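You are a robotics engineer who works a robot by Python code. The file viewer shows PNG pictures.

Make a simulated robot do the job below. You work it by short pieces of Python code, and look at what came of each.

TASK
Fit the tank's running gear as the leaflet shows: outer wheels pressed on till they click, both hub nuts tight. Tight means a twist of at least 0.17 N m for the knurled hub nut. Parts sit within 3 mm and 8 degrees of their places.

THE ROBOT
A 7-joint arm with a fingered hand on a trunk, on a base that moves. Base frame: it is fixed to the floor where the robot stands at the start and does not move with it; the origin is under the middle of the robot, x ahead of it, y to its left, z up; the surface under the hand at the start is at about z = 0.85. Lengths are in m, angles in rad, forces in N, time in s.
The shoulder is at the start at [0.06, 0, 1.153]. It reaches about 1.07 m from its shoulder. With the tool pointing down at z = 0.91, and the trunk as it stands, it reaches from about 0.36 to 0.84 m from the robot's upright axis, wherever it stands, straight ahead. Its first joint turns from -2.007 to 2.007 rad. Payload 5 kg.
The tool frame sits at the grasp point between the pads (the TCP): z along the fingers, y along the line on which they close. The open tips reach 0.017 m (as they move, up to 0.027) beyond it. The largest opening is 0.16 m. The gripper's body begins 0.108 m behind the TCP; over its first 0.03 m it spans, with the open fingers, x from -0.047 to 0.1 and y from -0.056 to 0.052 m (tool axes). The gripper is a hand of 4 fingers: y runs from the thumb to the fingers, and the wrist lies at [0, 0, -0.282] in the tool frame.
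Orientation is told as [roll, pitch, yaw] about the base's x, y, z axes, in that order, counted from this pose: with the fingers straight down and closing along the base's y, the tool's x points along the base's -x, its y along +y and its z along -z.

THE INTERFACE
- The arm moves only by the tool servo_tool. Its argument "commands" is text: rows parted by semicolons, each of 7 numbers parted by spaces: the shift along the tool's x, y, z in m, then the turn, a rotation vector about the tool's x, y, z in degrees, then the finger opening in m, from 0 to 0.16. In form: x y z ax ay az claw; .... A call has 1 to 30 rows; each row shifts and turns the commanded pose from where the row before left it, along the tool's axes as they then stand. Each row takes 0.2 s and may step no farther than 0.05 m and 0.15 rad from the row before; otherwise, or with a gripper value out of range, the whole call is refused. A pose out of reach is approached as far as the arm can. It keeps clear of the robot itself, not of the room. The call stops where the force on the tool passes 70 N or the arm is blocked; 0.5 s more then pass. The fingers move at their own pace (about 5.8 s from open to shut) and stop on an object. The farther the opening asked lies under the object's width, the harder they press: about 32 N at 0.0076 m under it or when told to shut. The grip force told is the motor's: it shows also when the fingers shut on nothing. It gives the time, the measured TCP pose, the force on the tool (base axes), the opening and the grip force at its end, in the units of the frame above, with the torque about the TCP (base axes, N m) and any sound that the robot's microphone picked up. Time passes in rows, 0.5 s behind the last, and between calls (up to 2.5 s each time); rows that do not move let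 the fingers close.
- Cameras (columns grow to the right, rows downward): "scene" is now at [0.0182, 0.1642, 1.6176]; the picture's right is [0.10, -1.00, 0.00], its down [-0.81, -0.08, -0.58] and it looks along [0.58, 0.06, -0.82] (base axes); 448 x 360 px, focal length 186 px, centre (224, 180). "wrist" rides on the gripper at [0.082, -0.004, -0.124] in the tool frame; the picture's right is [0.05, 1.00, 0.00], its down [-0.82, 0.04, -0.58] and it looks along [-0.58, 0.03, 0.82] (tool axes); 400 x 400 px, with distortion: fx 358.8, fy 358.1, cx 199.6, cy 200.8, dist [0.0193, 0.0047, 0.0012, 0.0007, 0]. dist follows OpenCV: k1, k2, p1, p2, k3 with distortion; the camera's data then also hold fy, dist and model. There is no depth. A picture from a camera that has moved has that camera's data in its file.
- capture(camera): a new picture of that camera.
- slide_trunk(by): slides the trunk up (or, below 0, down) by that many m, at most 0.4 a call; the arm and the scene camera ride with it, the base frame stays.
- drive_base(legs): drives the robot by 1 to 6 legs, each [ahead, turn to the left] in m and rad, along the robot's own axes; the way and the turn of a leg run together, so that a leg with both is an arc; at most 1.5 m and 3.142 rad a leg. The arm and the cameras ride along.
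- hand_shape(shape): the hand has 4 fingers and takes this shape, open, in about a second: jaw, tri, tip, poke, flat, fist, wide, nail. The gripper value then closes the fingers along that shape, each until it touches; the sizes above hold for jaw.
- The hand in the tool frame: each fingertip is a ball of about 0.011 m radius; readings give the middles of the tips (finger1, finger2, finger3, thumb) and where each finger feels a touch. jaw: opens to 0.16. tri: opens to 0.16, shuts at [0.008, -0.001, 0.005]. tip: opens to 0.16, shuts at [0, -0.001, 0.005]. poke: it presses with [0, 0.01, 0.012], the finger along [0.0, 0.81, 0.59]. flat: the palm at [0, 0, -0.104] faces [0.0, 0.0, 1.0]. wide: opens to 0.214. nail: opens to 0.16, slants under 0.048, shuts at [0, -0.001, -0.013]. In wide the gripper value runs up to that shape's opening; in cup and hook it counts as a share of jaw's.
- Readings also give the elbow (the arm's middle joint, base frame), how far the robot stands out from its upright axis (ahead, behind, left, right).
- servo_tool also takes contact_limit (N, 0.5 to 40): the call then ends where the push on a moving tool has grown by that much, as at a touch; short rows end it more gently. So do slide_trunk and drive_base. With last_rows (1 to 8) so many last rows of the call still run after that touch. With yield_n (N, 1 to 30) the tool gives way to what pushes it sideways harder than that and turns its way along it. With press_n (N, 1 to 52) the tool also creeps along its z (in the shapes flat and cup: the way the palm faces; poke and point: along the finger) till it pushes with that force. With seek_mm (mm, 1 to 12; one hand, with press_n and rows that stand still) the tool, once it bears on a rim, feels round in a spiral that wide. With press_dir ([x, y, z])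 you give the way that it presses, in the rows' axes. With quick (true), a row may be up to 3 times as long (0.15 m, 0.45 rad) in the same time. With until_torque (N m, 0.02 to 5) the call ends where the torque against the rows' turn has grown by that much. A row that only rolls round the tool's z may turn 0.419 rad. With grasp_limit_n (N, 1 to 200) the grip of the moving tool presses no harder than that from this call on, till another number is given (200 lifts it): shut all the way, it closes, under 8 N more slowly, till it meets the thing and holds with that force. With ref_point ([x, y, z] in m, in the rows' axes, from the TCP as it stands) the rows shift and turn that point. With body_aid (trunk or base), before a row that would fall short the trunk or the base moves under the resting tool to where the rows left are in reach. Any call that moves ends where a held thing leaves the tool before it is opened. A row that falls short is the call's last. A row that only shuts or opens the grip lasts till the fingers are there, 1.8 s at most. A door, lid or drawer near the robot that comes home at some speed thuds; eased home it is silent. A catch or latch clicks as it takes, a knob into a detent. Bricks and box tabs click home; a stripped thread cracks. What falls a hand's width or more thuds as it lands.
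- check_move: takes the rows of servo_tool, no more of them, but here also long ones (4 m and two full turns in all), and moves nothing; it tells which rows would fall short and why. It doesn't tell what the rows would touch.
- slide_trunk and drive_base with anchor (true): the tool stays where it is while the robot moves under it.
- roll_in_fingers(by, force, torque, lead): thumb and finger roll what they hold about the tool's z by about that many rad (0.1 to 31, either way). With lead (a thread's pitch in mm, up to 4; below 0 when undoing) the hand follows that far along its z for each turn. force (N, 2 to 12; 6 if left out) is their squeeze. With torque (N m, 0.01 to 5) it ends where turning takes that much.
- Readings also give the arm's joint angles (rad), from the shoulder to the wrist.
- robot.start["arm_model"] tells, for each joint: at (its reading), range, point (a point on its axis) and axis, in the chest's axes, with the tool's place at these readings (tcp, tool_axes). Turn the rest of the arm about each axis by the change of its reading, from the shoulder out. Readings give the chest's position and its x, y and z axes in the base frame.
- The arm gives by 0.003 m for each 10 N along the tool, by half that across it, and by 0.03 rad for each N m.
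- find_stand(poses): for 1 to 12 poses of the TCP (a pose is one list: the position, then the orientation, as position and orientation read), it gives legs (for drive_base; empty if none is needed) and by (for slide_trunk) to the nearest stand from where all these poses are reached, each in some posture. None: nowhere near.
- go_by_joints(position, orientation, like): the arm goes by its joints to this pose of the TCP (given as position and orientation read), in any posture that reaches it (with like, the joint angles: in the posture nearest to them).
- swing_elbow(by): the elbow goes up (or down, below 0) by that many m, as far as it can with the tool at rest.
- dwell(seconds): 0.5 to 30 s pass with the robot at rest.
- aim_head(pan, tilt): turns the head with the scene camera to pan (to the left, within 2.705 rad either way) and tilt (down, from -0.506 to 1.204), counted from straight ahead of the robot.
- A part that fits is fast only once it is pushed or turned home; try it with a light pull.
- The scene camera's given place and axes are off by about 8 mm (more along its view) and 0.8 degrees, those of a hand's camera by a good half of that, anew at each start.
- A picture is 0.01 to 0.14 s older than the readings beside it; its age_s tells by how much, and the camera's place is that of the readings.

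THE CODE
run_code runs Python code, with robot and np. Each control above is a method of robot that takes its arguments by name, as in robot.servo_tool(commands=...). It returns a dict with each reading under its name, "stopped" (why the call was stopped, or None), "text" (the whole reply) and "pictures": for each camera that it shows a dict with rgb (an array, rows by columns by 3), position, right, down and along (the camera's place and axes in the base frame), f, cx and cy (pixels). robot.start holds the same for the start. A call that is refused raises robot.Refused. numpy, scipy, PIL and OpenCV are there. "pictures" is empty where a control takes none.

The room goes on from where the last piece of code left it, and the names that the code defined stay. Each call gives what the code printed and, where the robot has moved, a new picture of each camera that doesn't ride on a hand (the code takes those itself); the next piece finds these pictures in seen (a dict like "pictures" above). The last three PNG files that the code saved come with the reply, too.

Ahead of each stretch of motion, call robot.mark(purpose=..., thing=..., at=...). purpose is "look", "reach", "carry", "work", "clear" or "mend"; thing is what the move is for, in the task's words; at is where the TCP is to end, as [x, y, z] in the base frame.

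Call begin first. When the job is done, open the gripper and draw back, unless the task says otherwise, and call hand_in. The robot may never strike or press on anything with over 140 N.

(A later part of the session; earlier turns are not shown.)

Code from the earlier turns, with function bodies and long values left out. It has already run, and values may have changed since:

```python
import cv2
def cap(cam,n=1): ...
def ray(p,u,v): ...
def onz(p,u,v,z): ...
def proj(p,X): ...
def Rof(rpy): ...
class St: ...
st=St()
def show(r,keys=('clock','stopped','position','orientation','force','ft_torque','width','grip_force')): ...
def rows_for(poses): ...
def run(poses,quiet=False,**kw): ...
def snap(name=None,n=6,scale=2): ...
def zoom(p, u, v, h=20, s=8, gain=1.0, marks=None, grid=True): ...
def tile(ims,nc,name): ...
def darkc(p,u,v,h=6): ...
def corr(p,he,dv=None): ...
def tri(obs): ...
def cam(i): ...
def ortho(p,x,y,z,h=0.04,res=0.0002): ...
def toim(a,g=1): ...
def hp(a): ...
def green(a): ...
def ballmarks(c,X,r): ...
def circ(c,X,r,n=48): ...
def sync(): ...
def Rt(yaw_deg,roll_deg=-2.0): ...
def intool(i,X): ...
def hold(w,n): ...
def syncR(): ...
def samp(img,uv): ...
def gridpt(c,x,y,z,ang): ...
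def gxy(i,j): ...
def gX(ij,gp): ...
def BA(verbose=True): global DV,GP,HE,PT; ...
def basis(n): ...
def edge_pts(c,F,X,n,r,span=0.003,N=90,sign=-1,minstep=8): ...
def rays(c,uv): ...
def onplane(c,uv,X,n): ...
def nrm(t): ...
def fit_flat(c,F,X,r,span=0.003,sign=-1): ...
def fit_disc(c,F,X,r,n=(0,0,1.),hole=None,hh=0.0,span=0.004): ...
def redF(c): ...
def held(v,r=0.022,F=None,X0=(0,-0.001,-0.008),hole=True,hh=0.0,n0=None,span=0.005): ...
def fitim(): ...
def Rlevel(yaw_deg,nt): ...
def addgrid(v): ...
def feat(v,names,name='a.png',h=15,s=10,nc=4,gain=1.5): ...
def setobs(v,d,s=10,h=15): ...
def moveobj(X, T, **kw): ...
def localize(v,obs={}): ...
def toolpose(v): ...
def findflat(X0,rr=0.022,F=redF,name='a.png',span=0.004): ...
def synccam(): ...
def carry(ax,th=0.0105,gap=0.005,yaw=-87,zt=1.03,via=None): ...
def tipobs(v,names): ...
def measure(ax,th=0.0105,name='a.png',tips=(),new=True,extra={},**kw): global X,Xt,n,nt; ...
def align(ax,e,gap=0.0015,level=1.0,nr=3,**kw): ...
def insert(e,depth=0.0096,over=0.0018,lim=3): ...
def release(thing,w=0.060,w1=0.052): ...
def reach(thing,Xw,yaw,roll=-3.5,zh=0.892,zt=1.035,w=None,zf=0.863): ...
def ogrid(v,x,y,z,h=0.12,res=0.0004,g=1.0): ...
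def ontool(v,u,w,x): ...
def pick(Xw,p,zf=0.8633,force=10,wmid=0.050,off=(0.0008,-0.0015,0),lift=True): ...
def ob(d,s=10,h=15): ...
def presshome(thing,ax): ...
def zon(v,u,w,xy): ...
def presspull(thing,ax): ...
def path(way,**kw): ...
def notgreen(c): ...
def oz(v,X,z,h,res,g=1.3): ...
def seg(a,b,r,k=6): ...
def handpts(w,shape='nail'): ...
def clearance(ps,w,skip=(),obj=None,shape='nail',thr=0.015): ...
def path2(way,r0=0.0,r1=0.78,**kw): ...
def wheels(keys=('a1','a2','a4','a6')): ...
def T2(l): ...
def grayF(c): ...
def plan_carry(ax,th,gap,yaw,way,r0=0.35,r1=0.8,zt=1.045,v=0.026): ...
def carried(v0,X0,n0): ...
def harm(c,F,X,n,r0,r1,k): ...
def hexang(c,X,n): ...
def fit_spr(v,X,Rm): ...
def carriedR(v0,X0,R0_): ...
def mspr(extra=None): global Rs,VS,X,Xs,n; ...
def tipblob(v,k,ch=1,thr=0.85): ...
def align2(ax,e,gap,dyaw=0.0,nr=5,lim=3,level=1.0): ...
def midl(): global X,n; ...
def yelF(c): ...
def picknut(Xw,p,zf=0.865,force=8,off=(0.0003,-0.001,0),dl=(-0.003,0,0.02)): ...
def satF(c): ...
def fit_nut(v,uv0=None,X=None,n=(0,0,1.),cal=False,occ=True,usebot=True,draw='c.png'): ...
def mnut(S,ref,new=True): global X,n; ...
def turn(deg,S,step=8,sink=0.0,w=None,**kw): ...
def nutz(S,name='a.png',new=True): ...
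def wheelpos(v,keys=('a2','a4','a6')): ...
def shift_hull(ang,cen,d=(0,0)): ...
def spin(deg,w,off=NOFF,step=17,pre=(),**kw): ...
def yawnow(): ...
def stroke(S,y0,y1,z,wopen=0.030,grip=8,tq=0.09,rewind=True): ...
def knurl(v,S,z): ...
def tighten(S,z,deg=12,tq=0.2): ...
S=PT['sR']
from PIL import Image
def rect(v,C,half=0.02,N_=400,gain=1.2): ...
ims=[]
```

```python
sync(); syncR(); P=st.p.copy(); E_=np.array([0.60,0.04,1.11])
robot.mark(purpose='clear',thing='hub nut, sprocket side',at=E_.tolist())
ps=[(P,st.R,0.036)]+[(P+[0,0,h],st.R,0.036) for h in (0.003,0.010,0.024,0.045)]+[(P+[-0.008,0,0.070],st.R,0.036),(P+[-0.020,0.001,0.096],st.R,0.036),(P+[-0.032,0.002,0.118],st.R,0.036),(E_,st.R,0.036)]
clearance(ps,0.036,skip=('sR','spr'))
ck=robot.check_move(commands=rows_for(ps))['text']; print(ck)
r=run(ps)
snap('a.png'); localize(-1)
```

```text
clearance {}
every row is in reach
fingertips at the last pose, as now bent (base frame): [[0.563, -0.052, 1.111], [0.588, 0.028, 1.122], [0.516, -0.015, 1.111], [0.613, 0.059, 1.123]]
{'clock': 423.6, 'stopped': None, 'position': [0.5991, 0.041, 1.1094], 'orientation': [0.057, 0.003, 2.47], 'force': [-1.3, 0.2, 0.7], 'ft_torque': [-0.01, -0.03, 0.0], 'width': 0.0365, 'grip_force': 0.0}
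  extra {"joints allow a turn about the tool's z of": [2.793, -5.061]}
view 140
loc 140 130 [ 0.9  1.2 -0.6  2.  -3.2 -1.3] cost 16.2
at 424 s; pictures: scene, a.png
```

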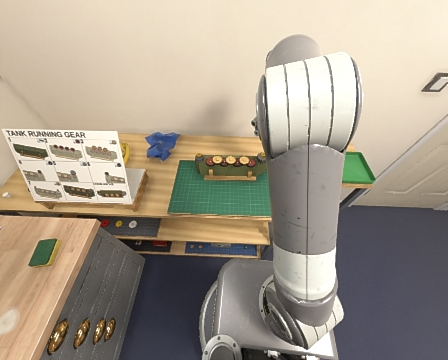

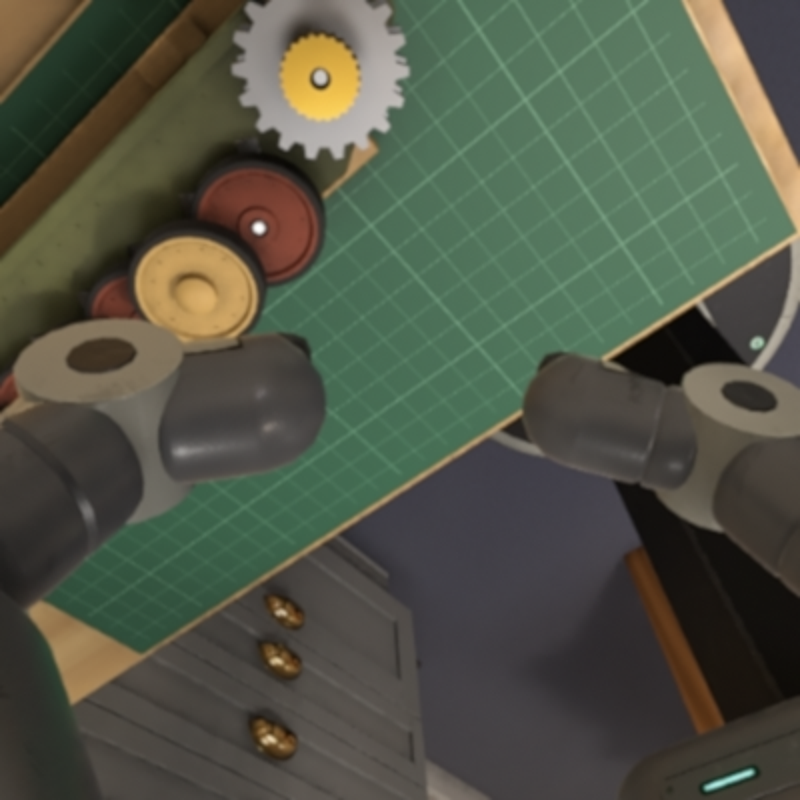

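```python
for v,k in ((139,('a6',)),(126,('a4','a6')),(127,('a4','a6')),(135,('a4','a6')),(120,('a2',))):
    try: wheelpos(v,k)
    except Exception as ex: print(v,ex)
acc=[robot.capture(camera='scene')['pictures']['scene']['rgb'].astype(float) for _ in range(4)]
a=np.mean(acc,0).astype(np.uint8); b=robot.start['pictures']['scene']['rgb']
Image.fromarray(a[135:225,160:300]).resize((1120,720),Image.LANCZOS).save('a.png')
Image.fromarray(np.vstack([b[110:290,0:400],a[110:290,0:400]])).resize((1200,1080),Image.LANCZOS).save('b.png')
Image.fromarray(a[122:212,0:140]).resize((1120,720),Image.LANCZOS).save('c.png')
```

```text
139 a6 3D [-0.3  0.6  0.4] on plane [-0.6  1. ] 22.17
126 a4 3D [ 0.1 -0.4  0.8] on plane [-0.1  0.9] 22.31
126 a6 3D [-0.   0.1  0.6] on plane [-0.2  0.8] 22.2
127 a4 3D [ 0.4 -0.4  0.8] on plane [0.1 1. ] 22.27
127 a6 3D [0.1 0.6 0.3] on plane [0. 1.] 22.19
135 a4 3D [-0.  -0.2  0.6] on plane [-0.2  0.9] 22.28
135 a6 3D [-0.2  0.6  0.1] on plane [-0.2  0.8] 22.15
120 a2 3D [0.2 0.5 0.7] on plane [ 0.3 -0.3] 22.25
at 424 s; pictures: a.png, b.png, c.png
```

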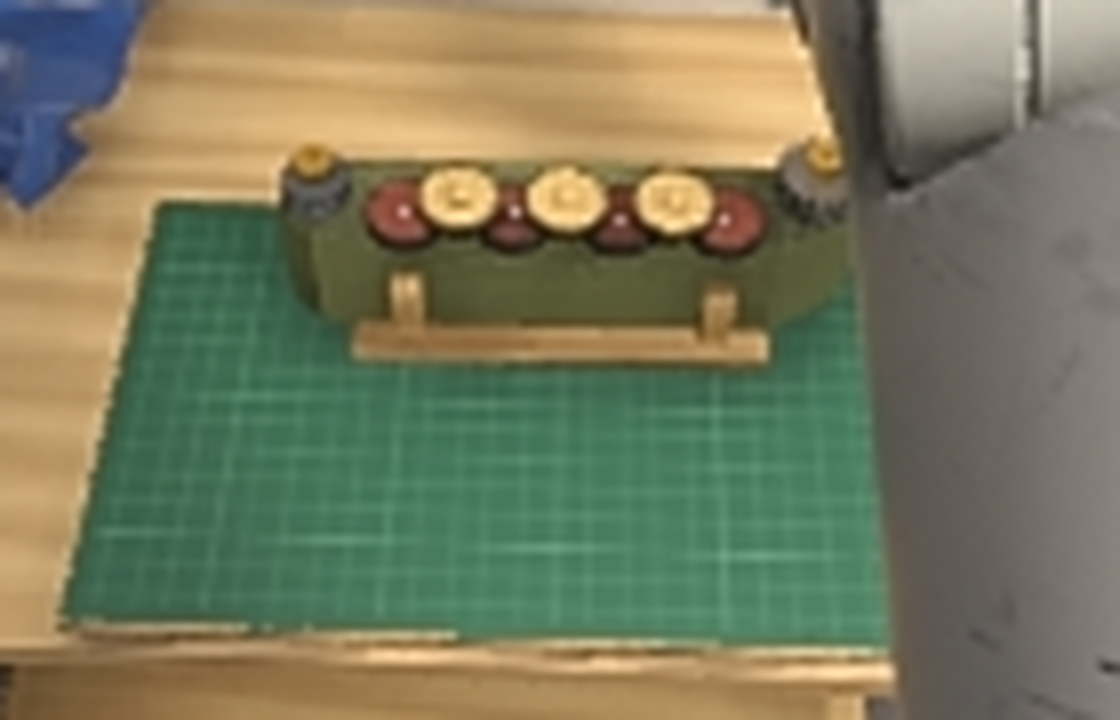

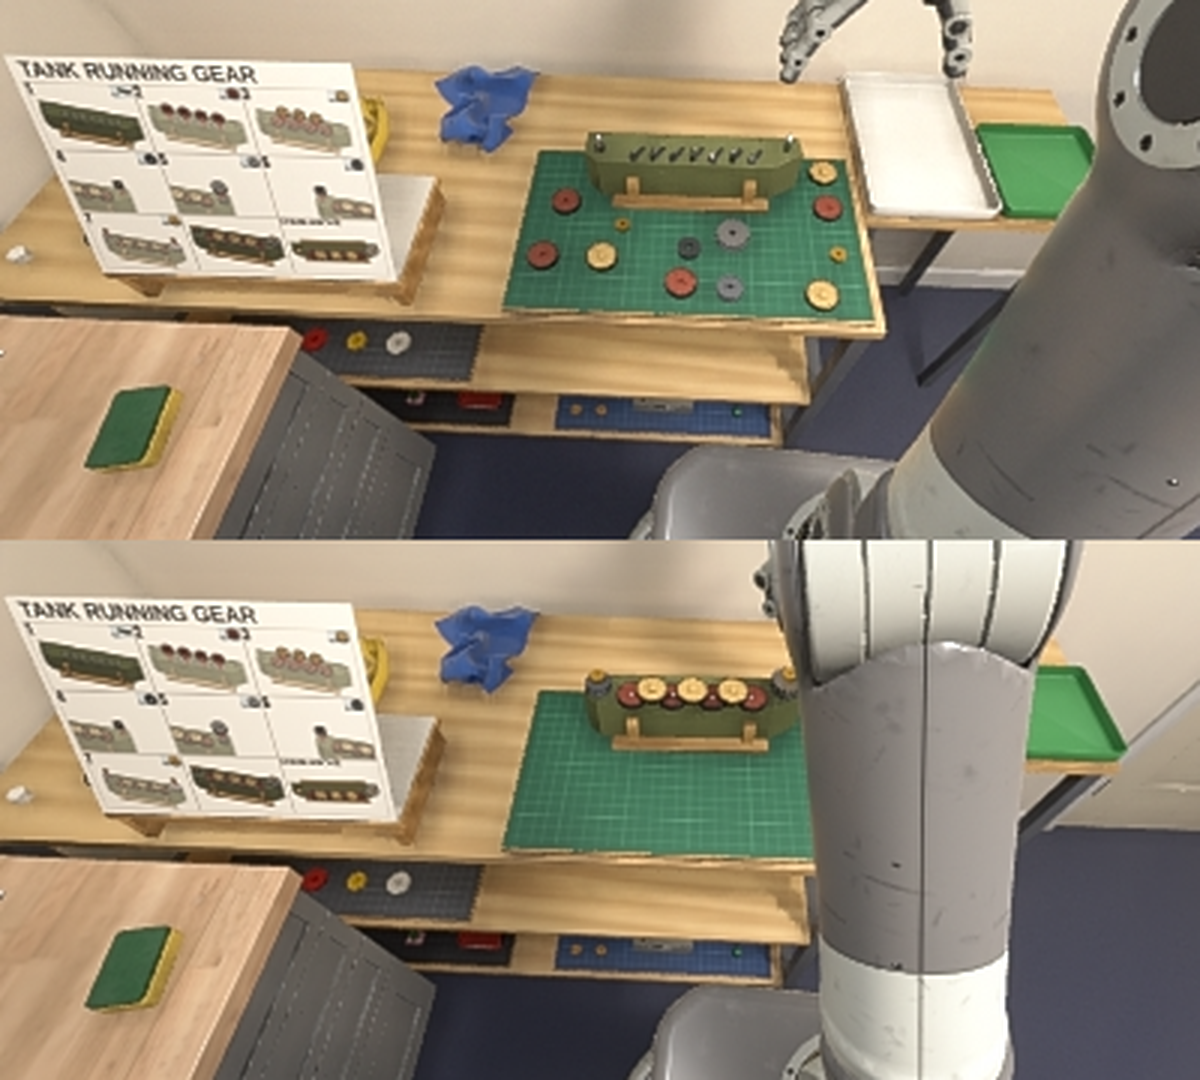

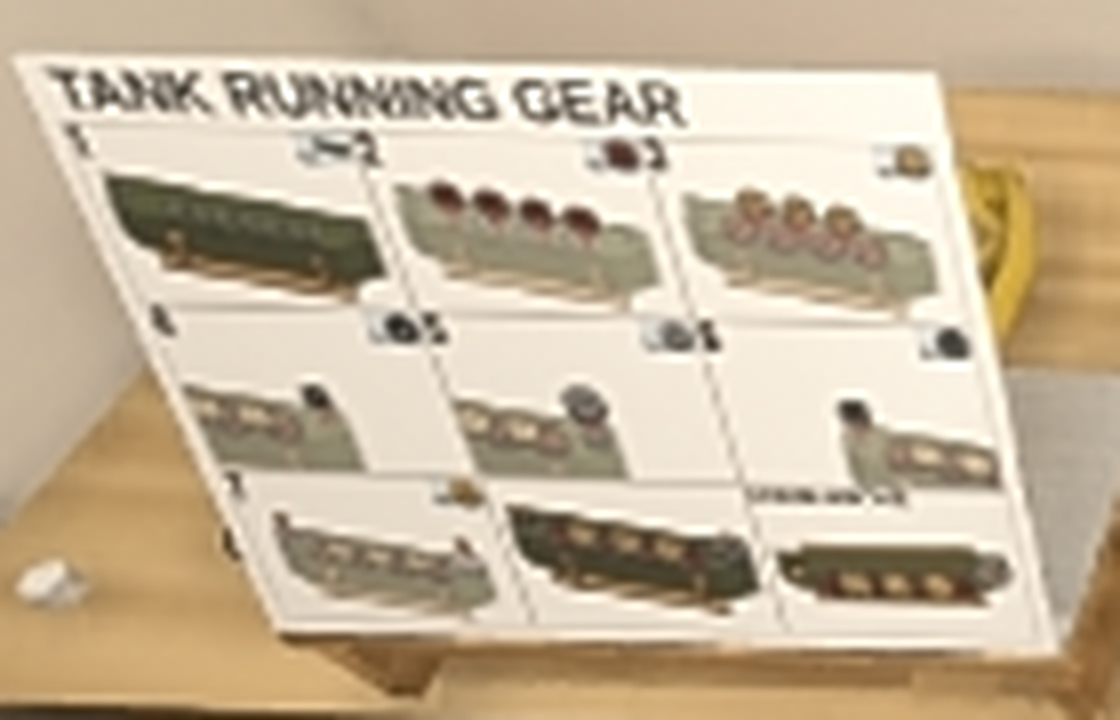

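```python
for v in range(96,123):
    c=cam(v); ks=[k for k in('a2','a4','a6') if 30<proj(c,PT[k])[0].min() and proj(c,PT[k])[0].max()<372]
    if 'a2' in ks and len(ks)>1:
        try: wheelpos(v,ks)
        except Exception as ex: print(v,ex)
Image.fromarray(np.hstack([cam(119)['rgb'],cam(120)['rgb']])).resize((1600,800),Image.LANCZOS).save('a.png')
```

```text
104 a2 3D [-0.3  0.9  1. ] on plane [-0.2 -0. ] 22.24
104 a4 3D [-0.2  1.2  1. ] on plane [-0.2 -0.3] 22.37
104 a6 3D [-0.2  2.2  1.4] on plane [-0.1 -0.3] 22.41
106 a2 3D [0.1 0.2 0. ] on plane [0.1 0.1] 22.12
106 a4 3D [0.2 0.3 0.1] on plane [0.1 0.1] 22.19
109 a2 3D [-0.   0.2  0.2] on plane [-0.1  0. ] 22.14
109 a4 3D [0.1 0.4 0.3] on plane [-0.1 -0.2] 22.26
112 a2 3D [0.  0.1 0.2] on plane [-0.1 -0.2] 22.17
112 a4 3D [0.2 0.5 0.6] on plane [-0.1 -0.4] 22.27
113 a2 3D [0.1 0.3 0.1] on plane [0.1 0.2] 22.14
113 a4 3D [ 1.5 -4.  -2.3] on plane [-0.1 -0.2] 22.46
114 a2 3D [ 0.2  0.  -0. ] on plane [0.1 0. ] 22.18
114 a4 3D [-0.3  1.2  0.8] on plane [-0.2 -0.5] 22.56
115 a2 3D [-0.1  0.3  0.2] on plane [0. 0.] 22.21
115 a4 3D [ 0.2 -0.6 -0.1] on plane [-0.2 -0.7] 22.6
116 a2 3D [ 0.2 -0.4 -0.4] on plane [0.  0.1] 22.1
116 a4 3D [-1.9  5.5  3.3] on plane [-4.1  3.7] 21.83
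120 a2 3D [0.2 0.5 0.7] on plane [ 0.3 -0.3] 22.25
120 a4 3D [0.3 0.7 0.8] on plane [ 0.3 -0.5] 22.36
at 424 s; pictures: a.png
```

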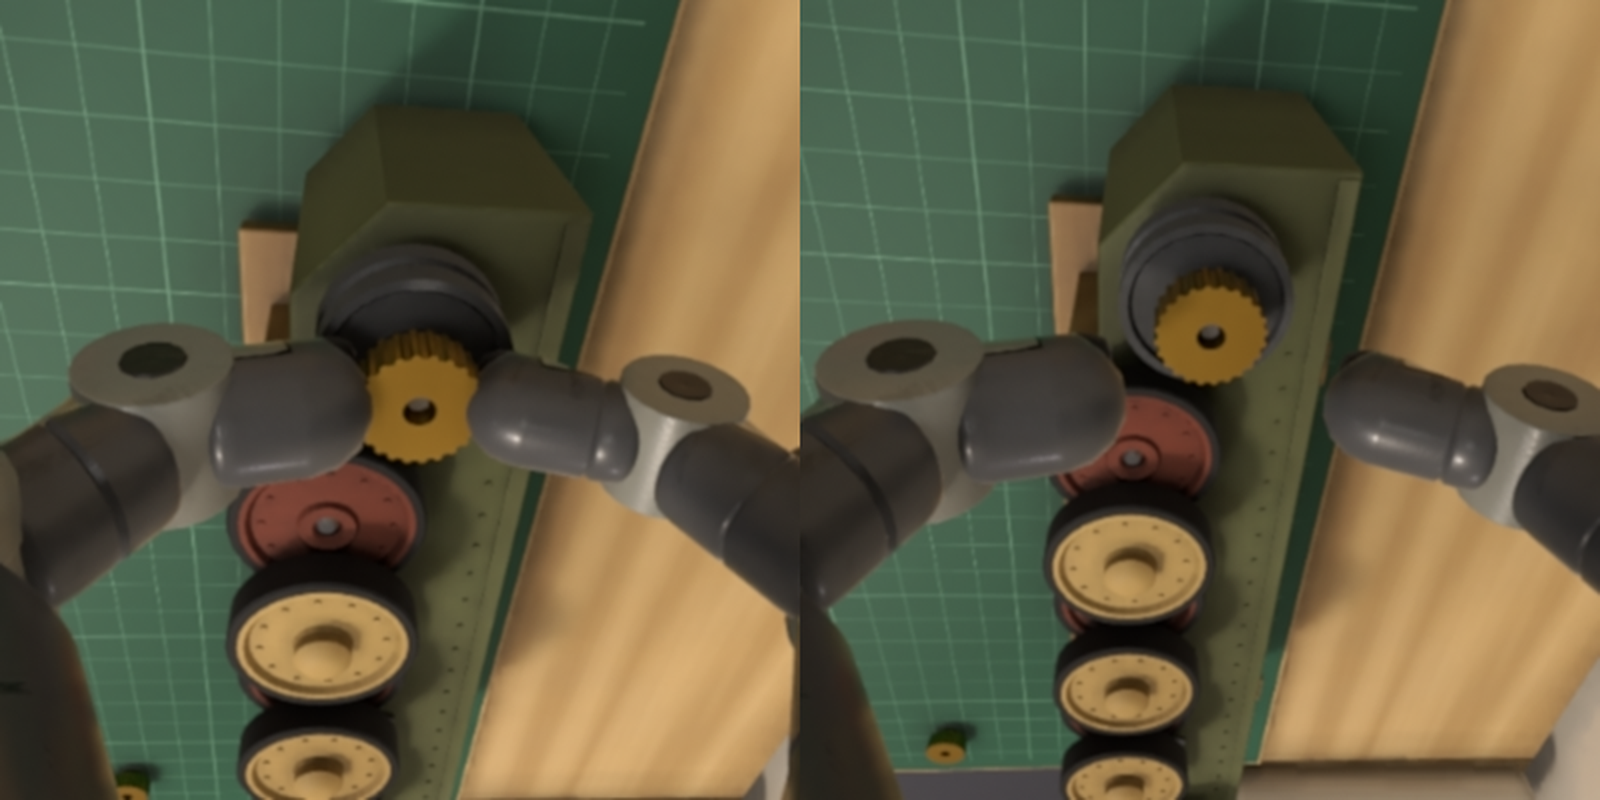

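Request:
hand_in()

```text
Handed in.
```

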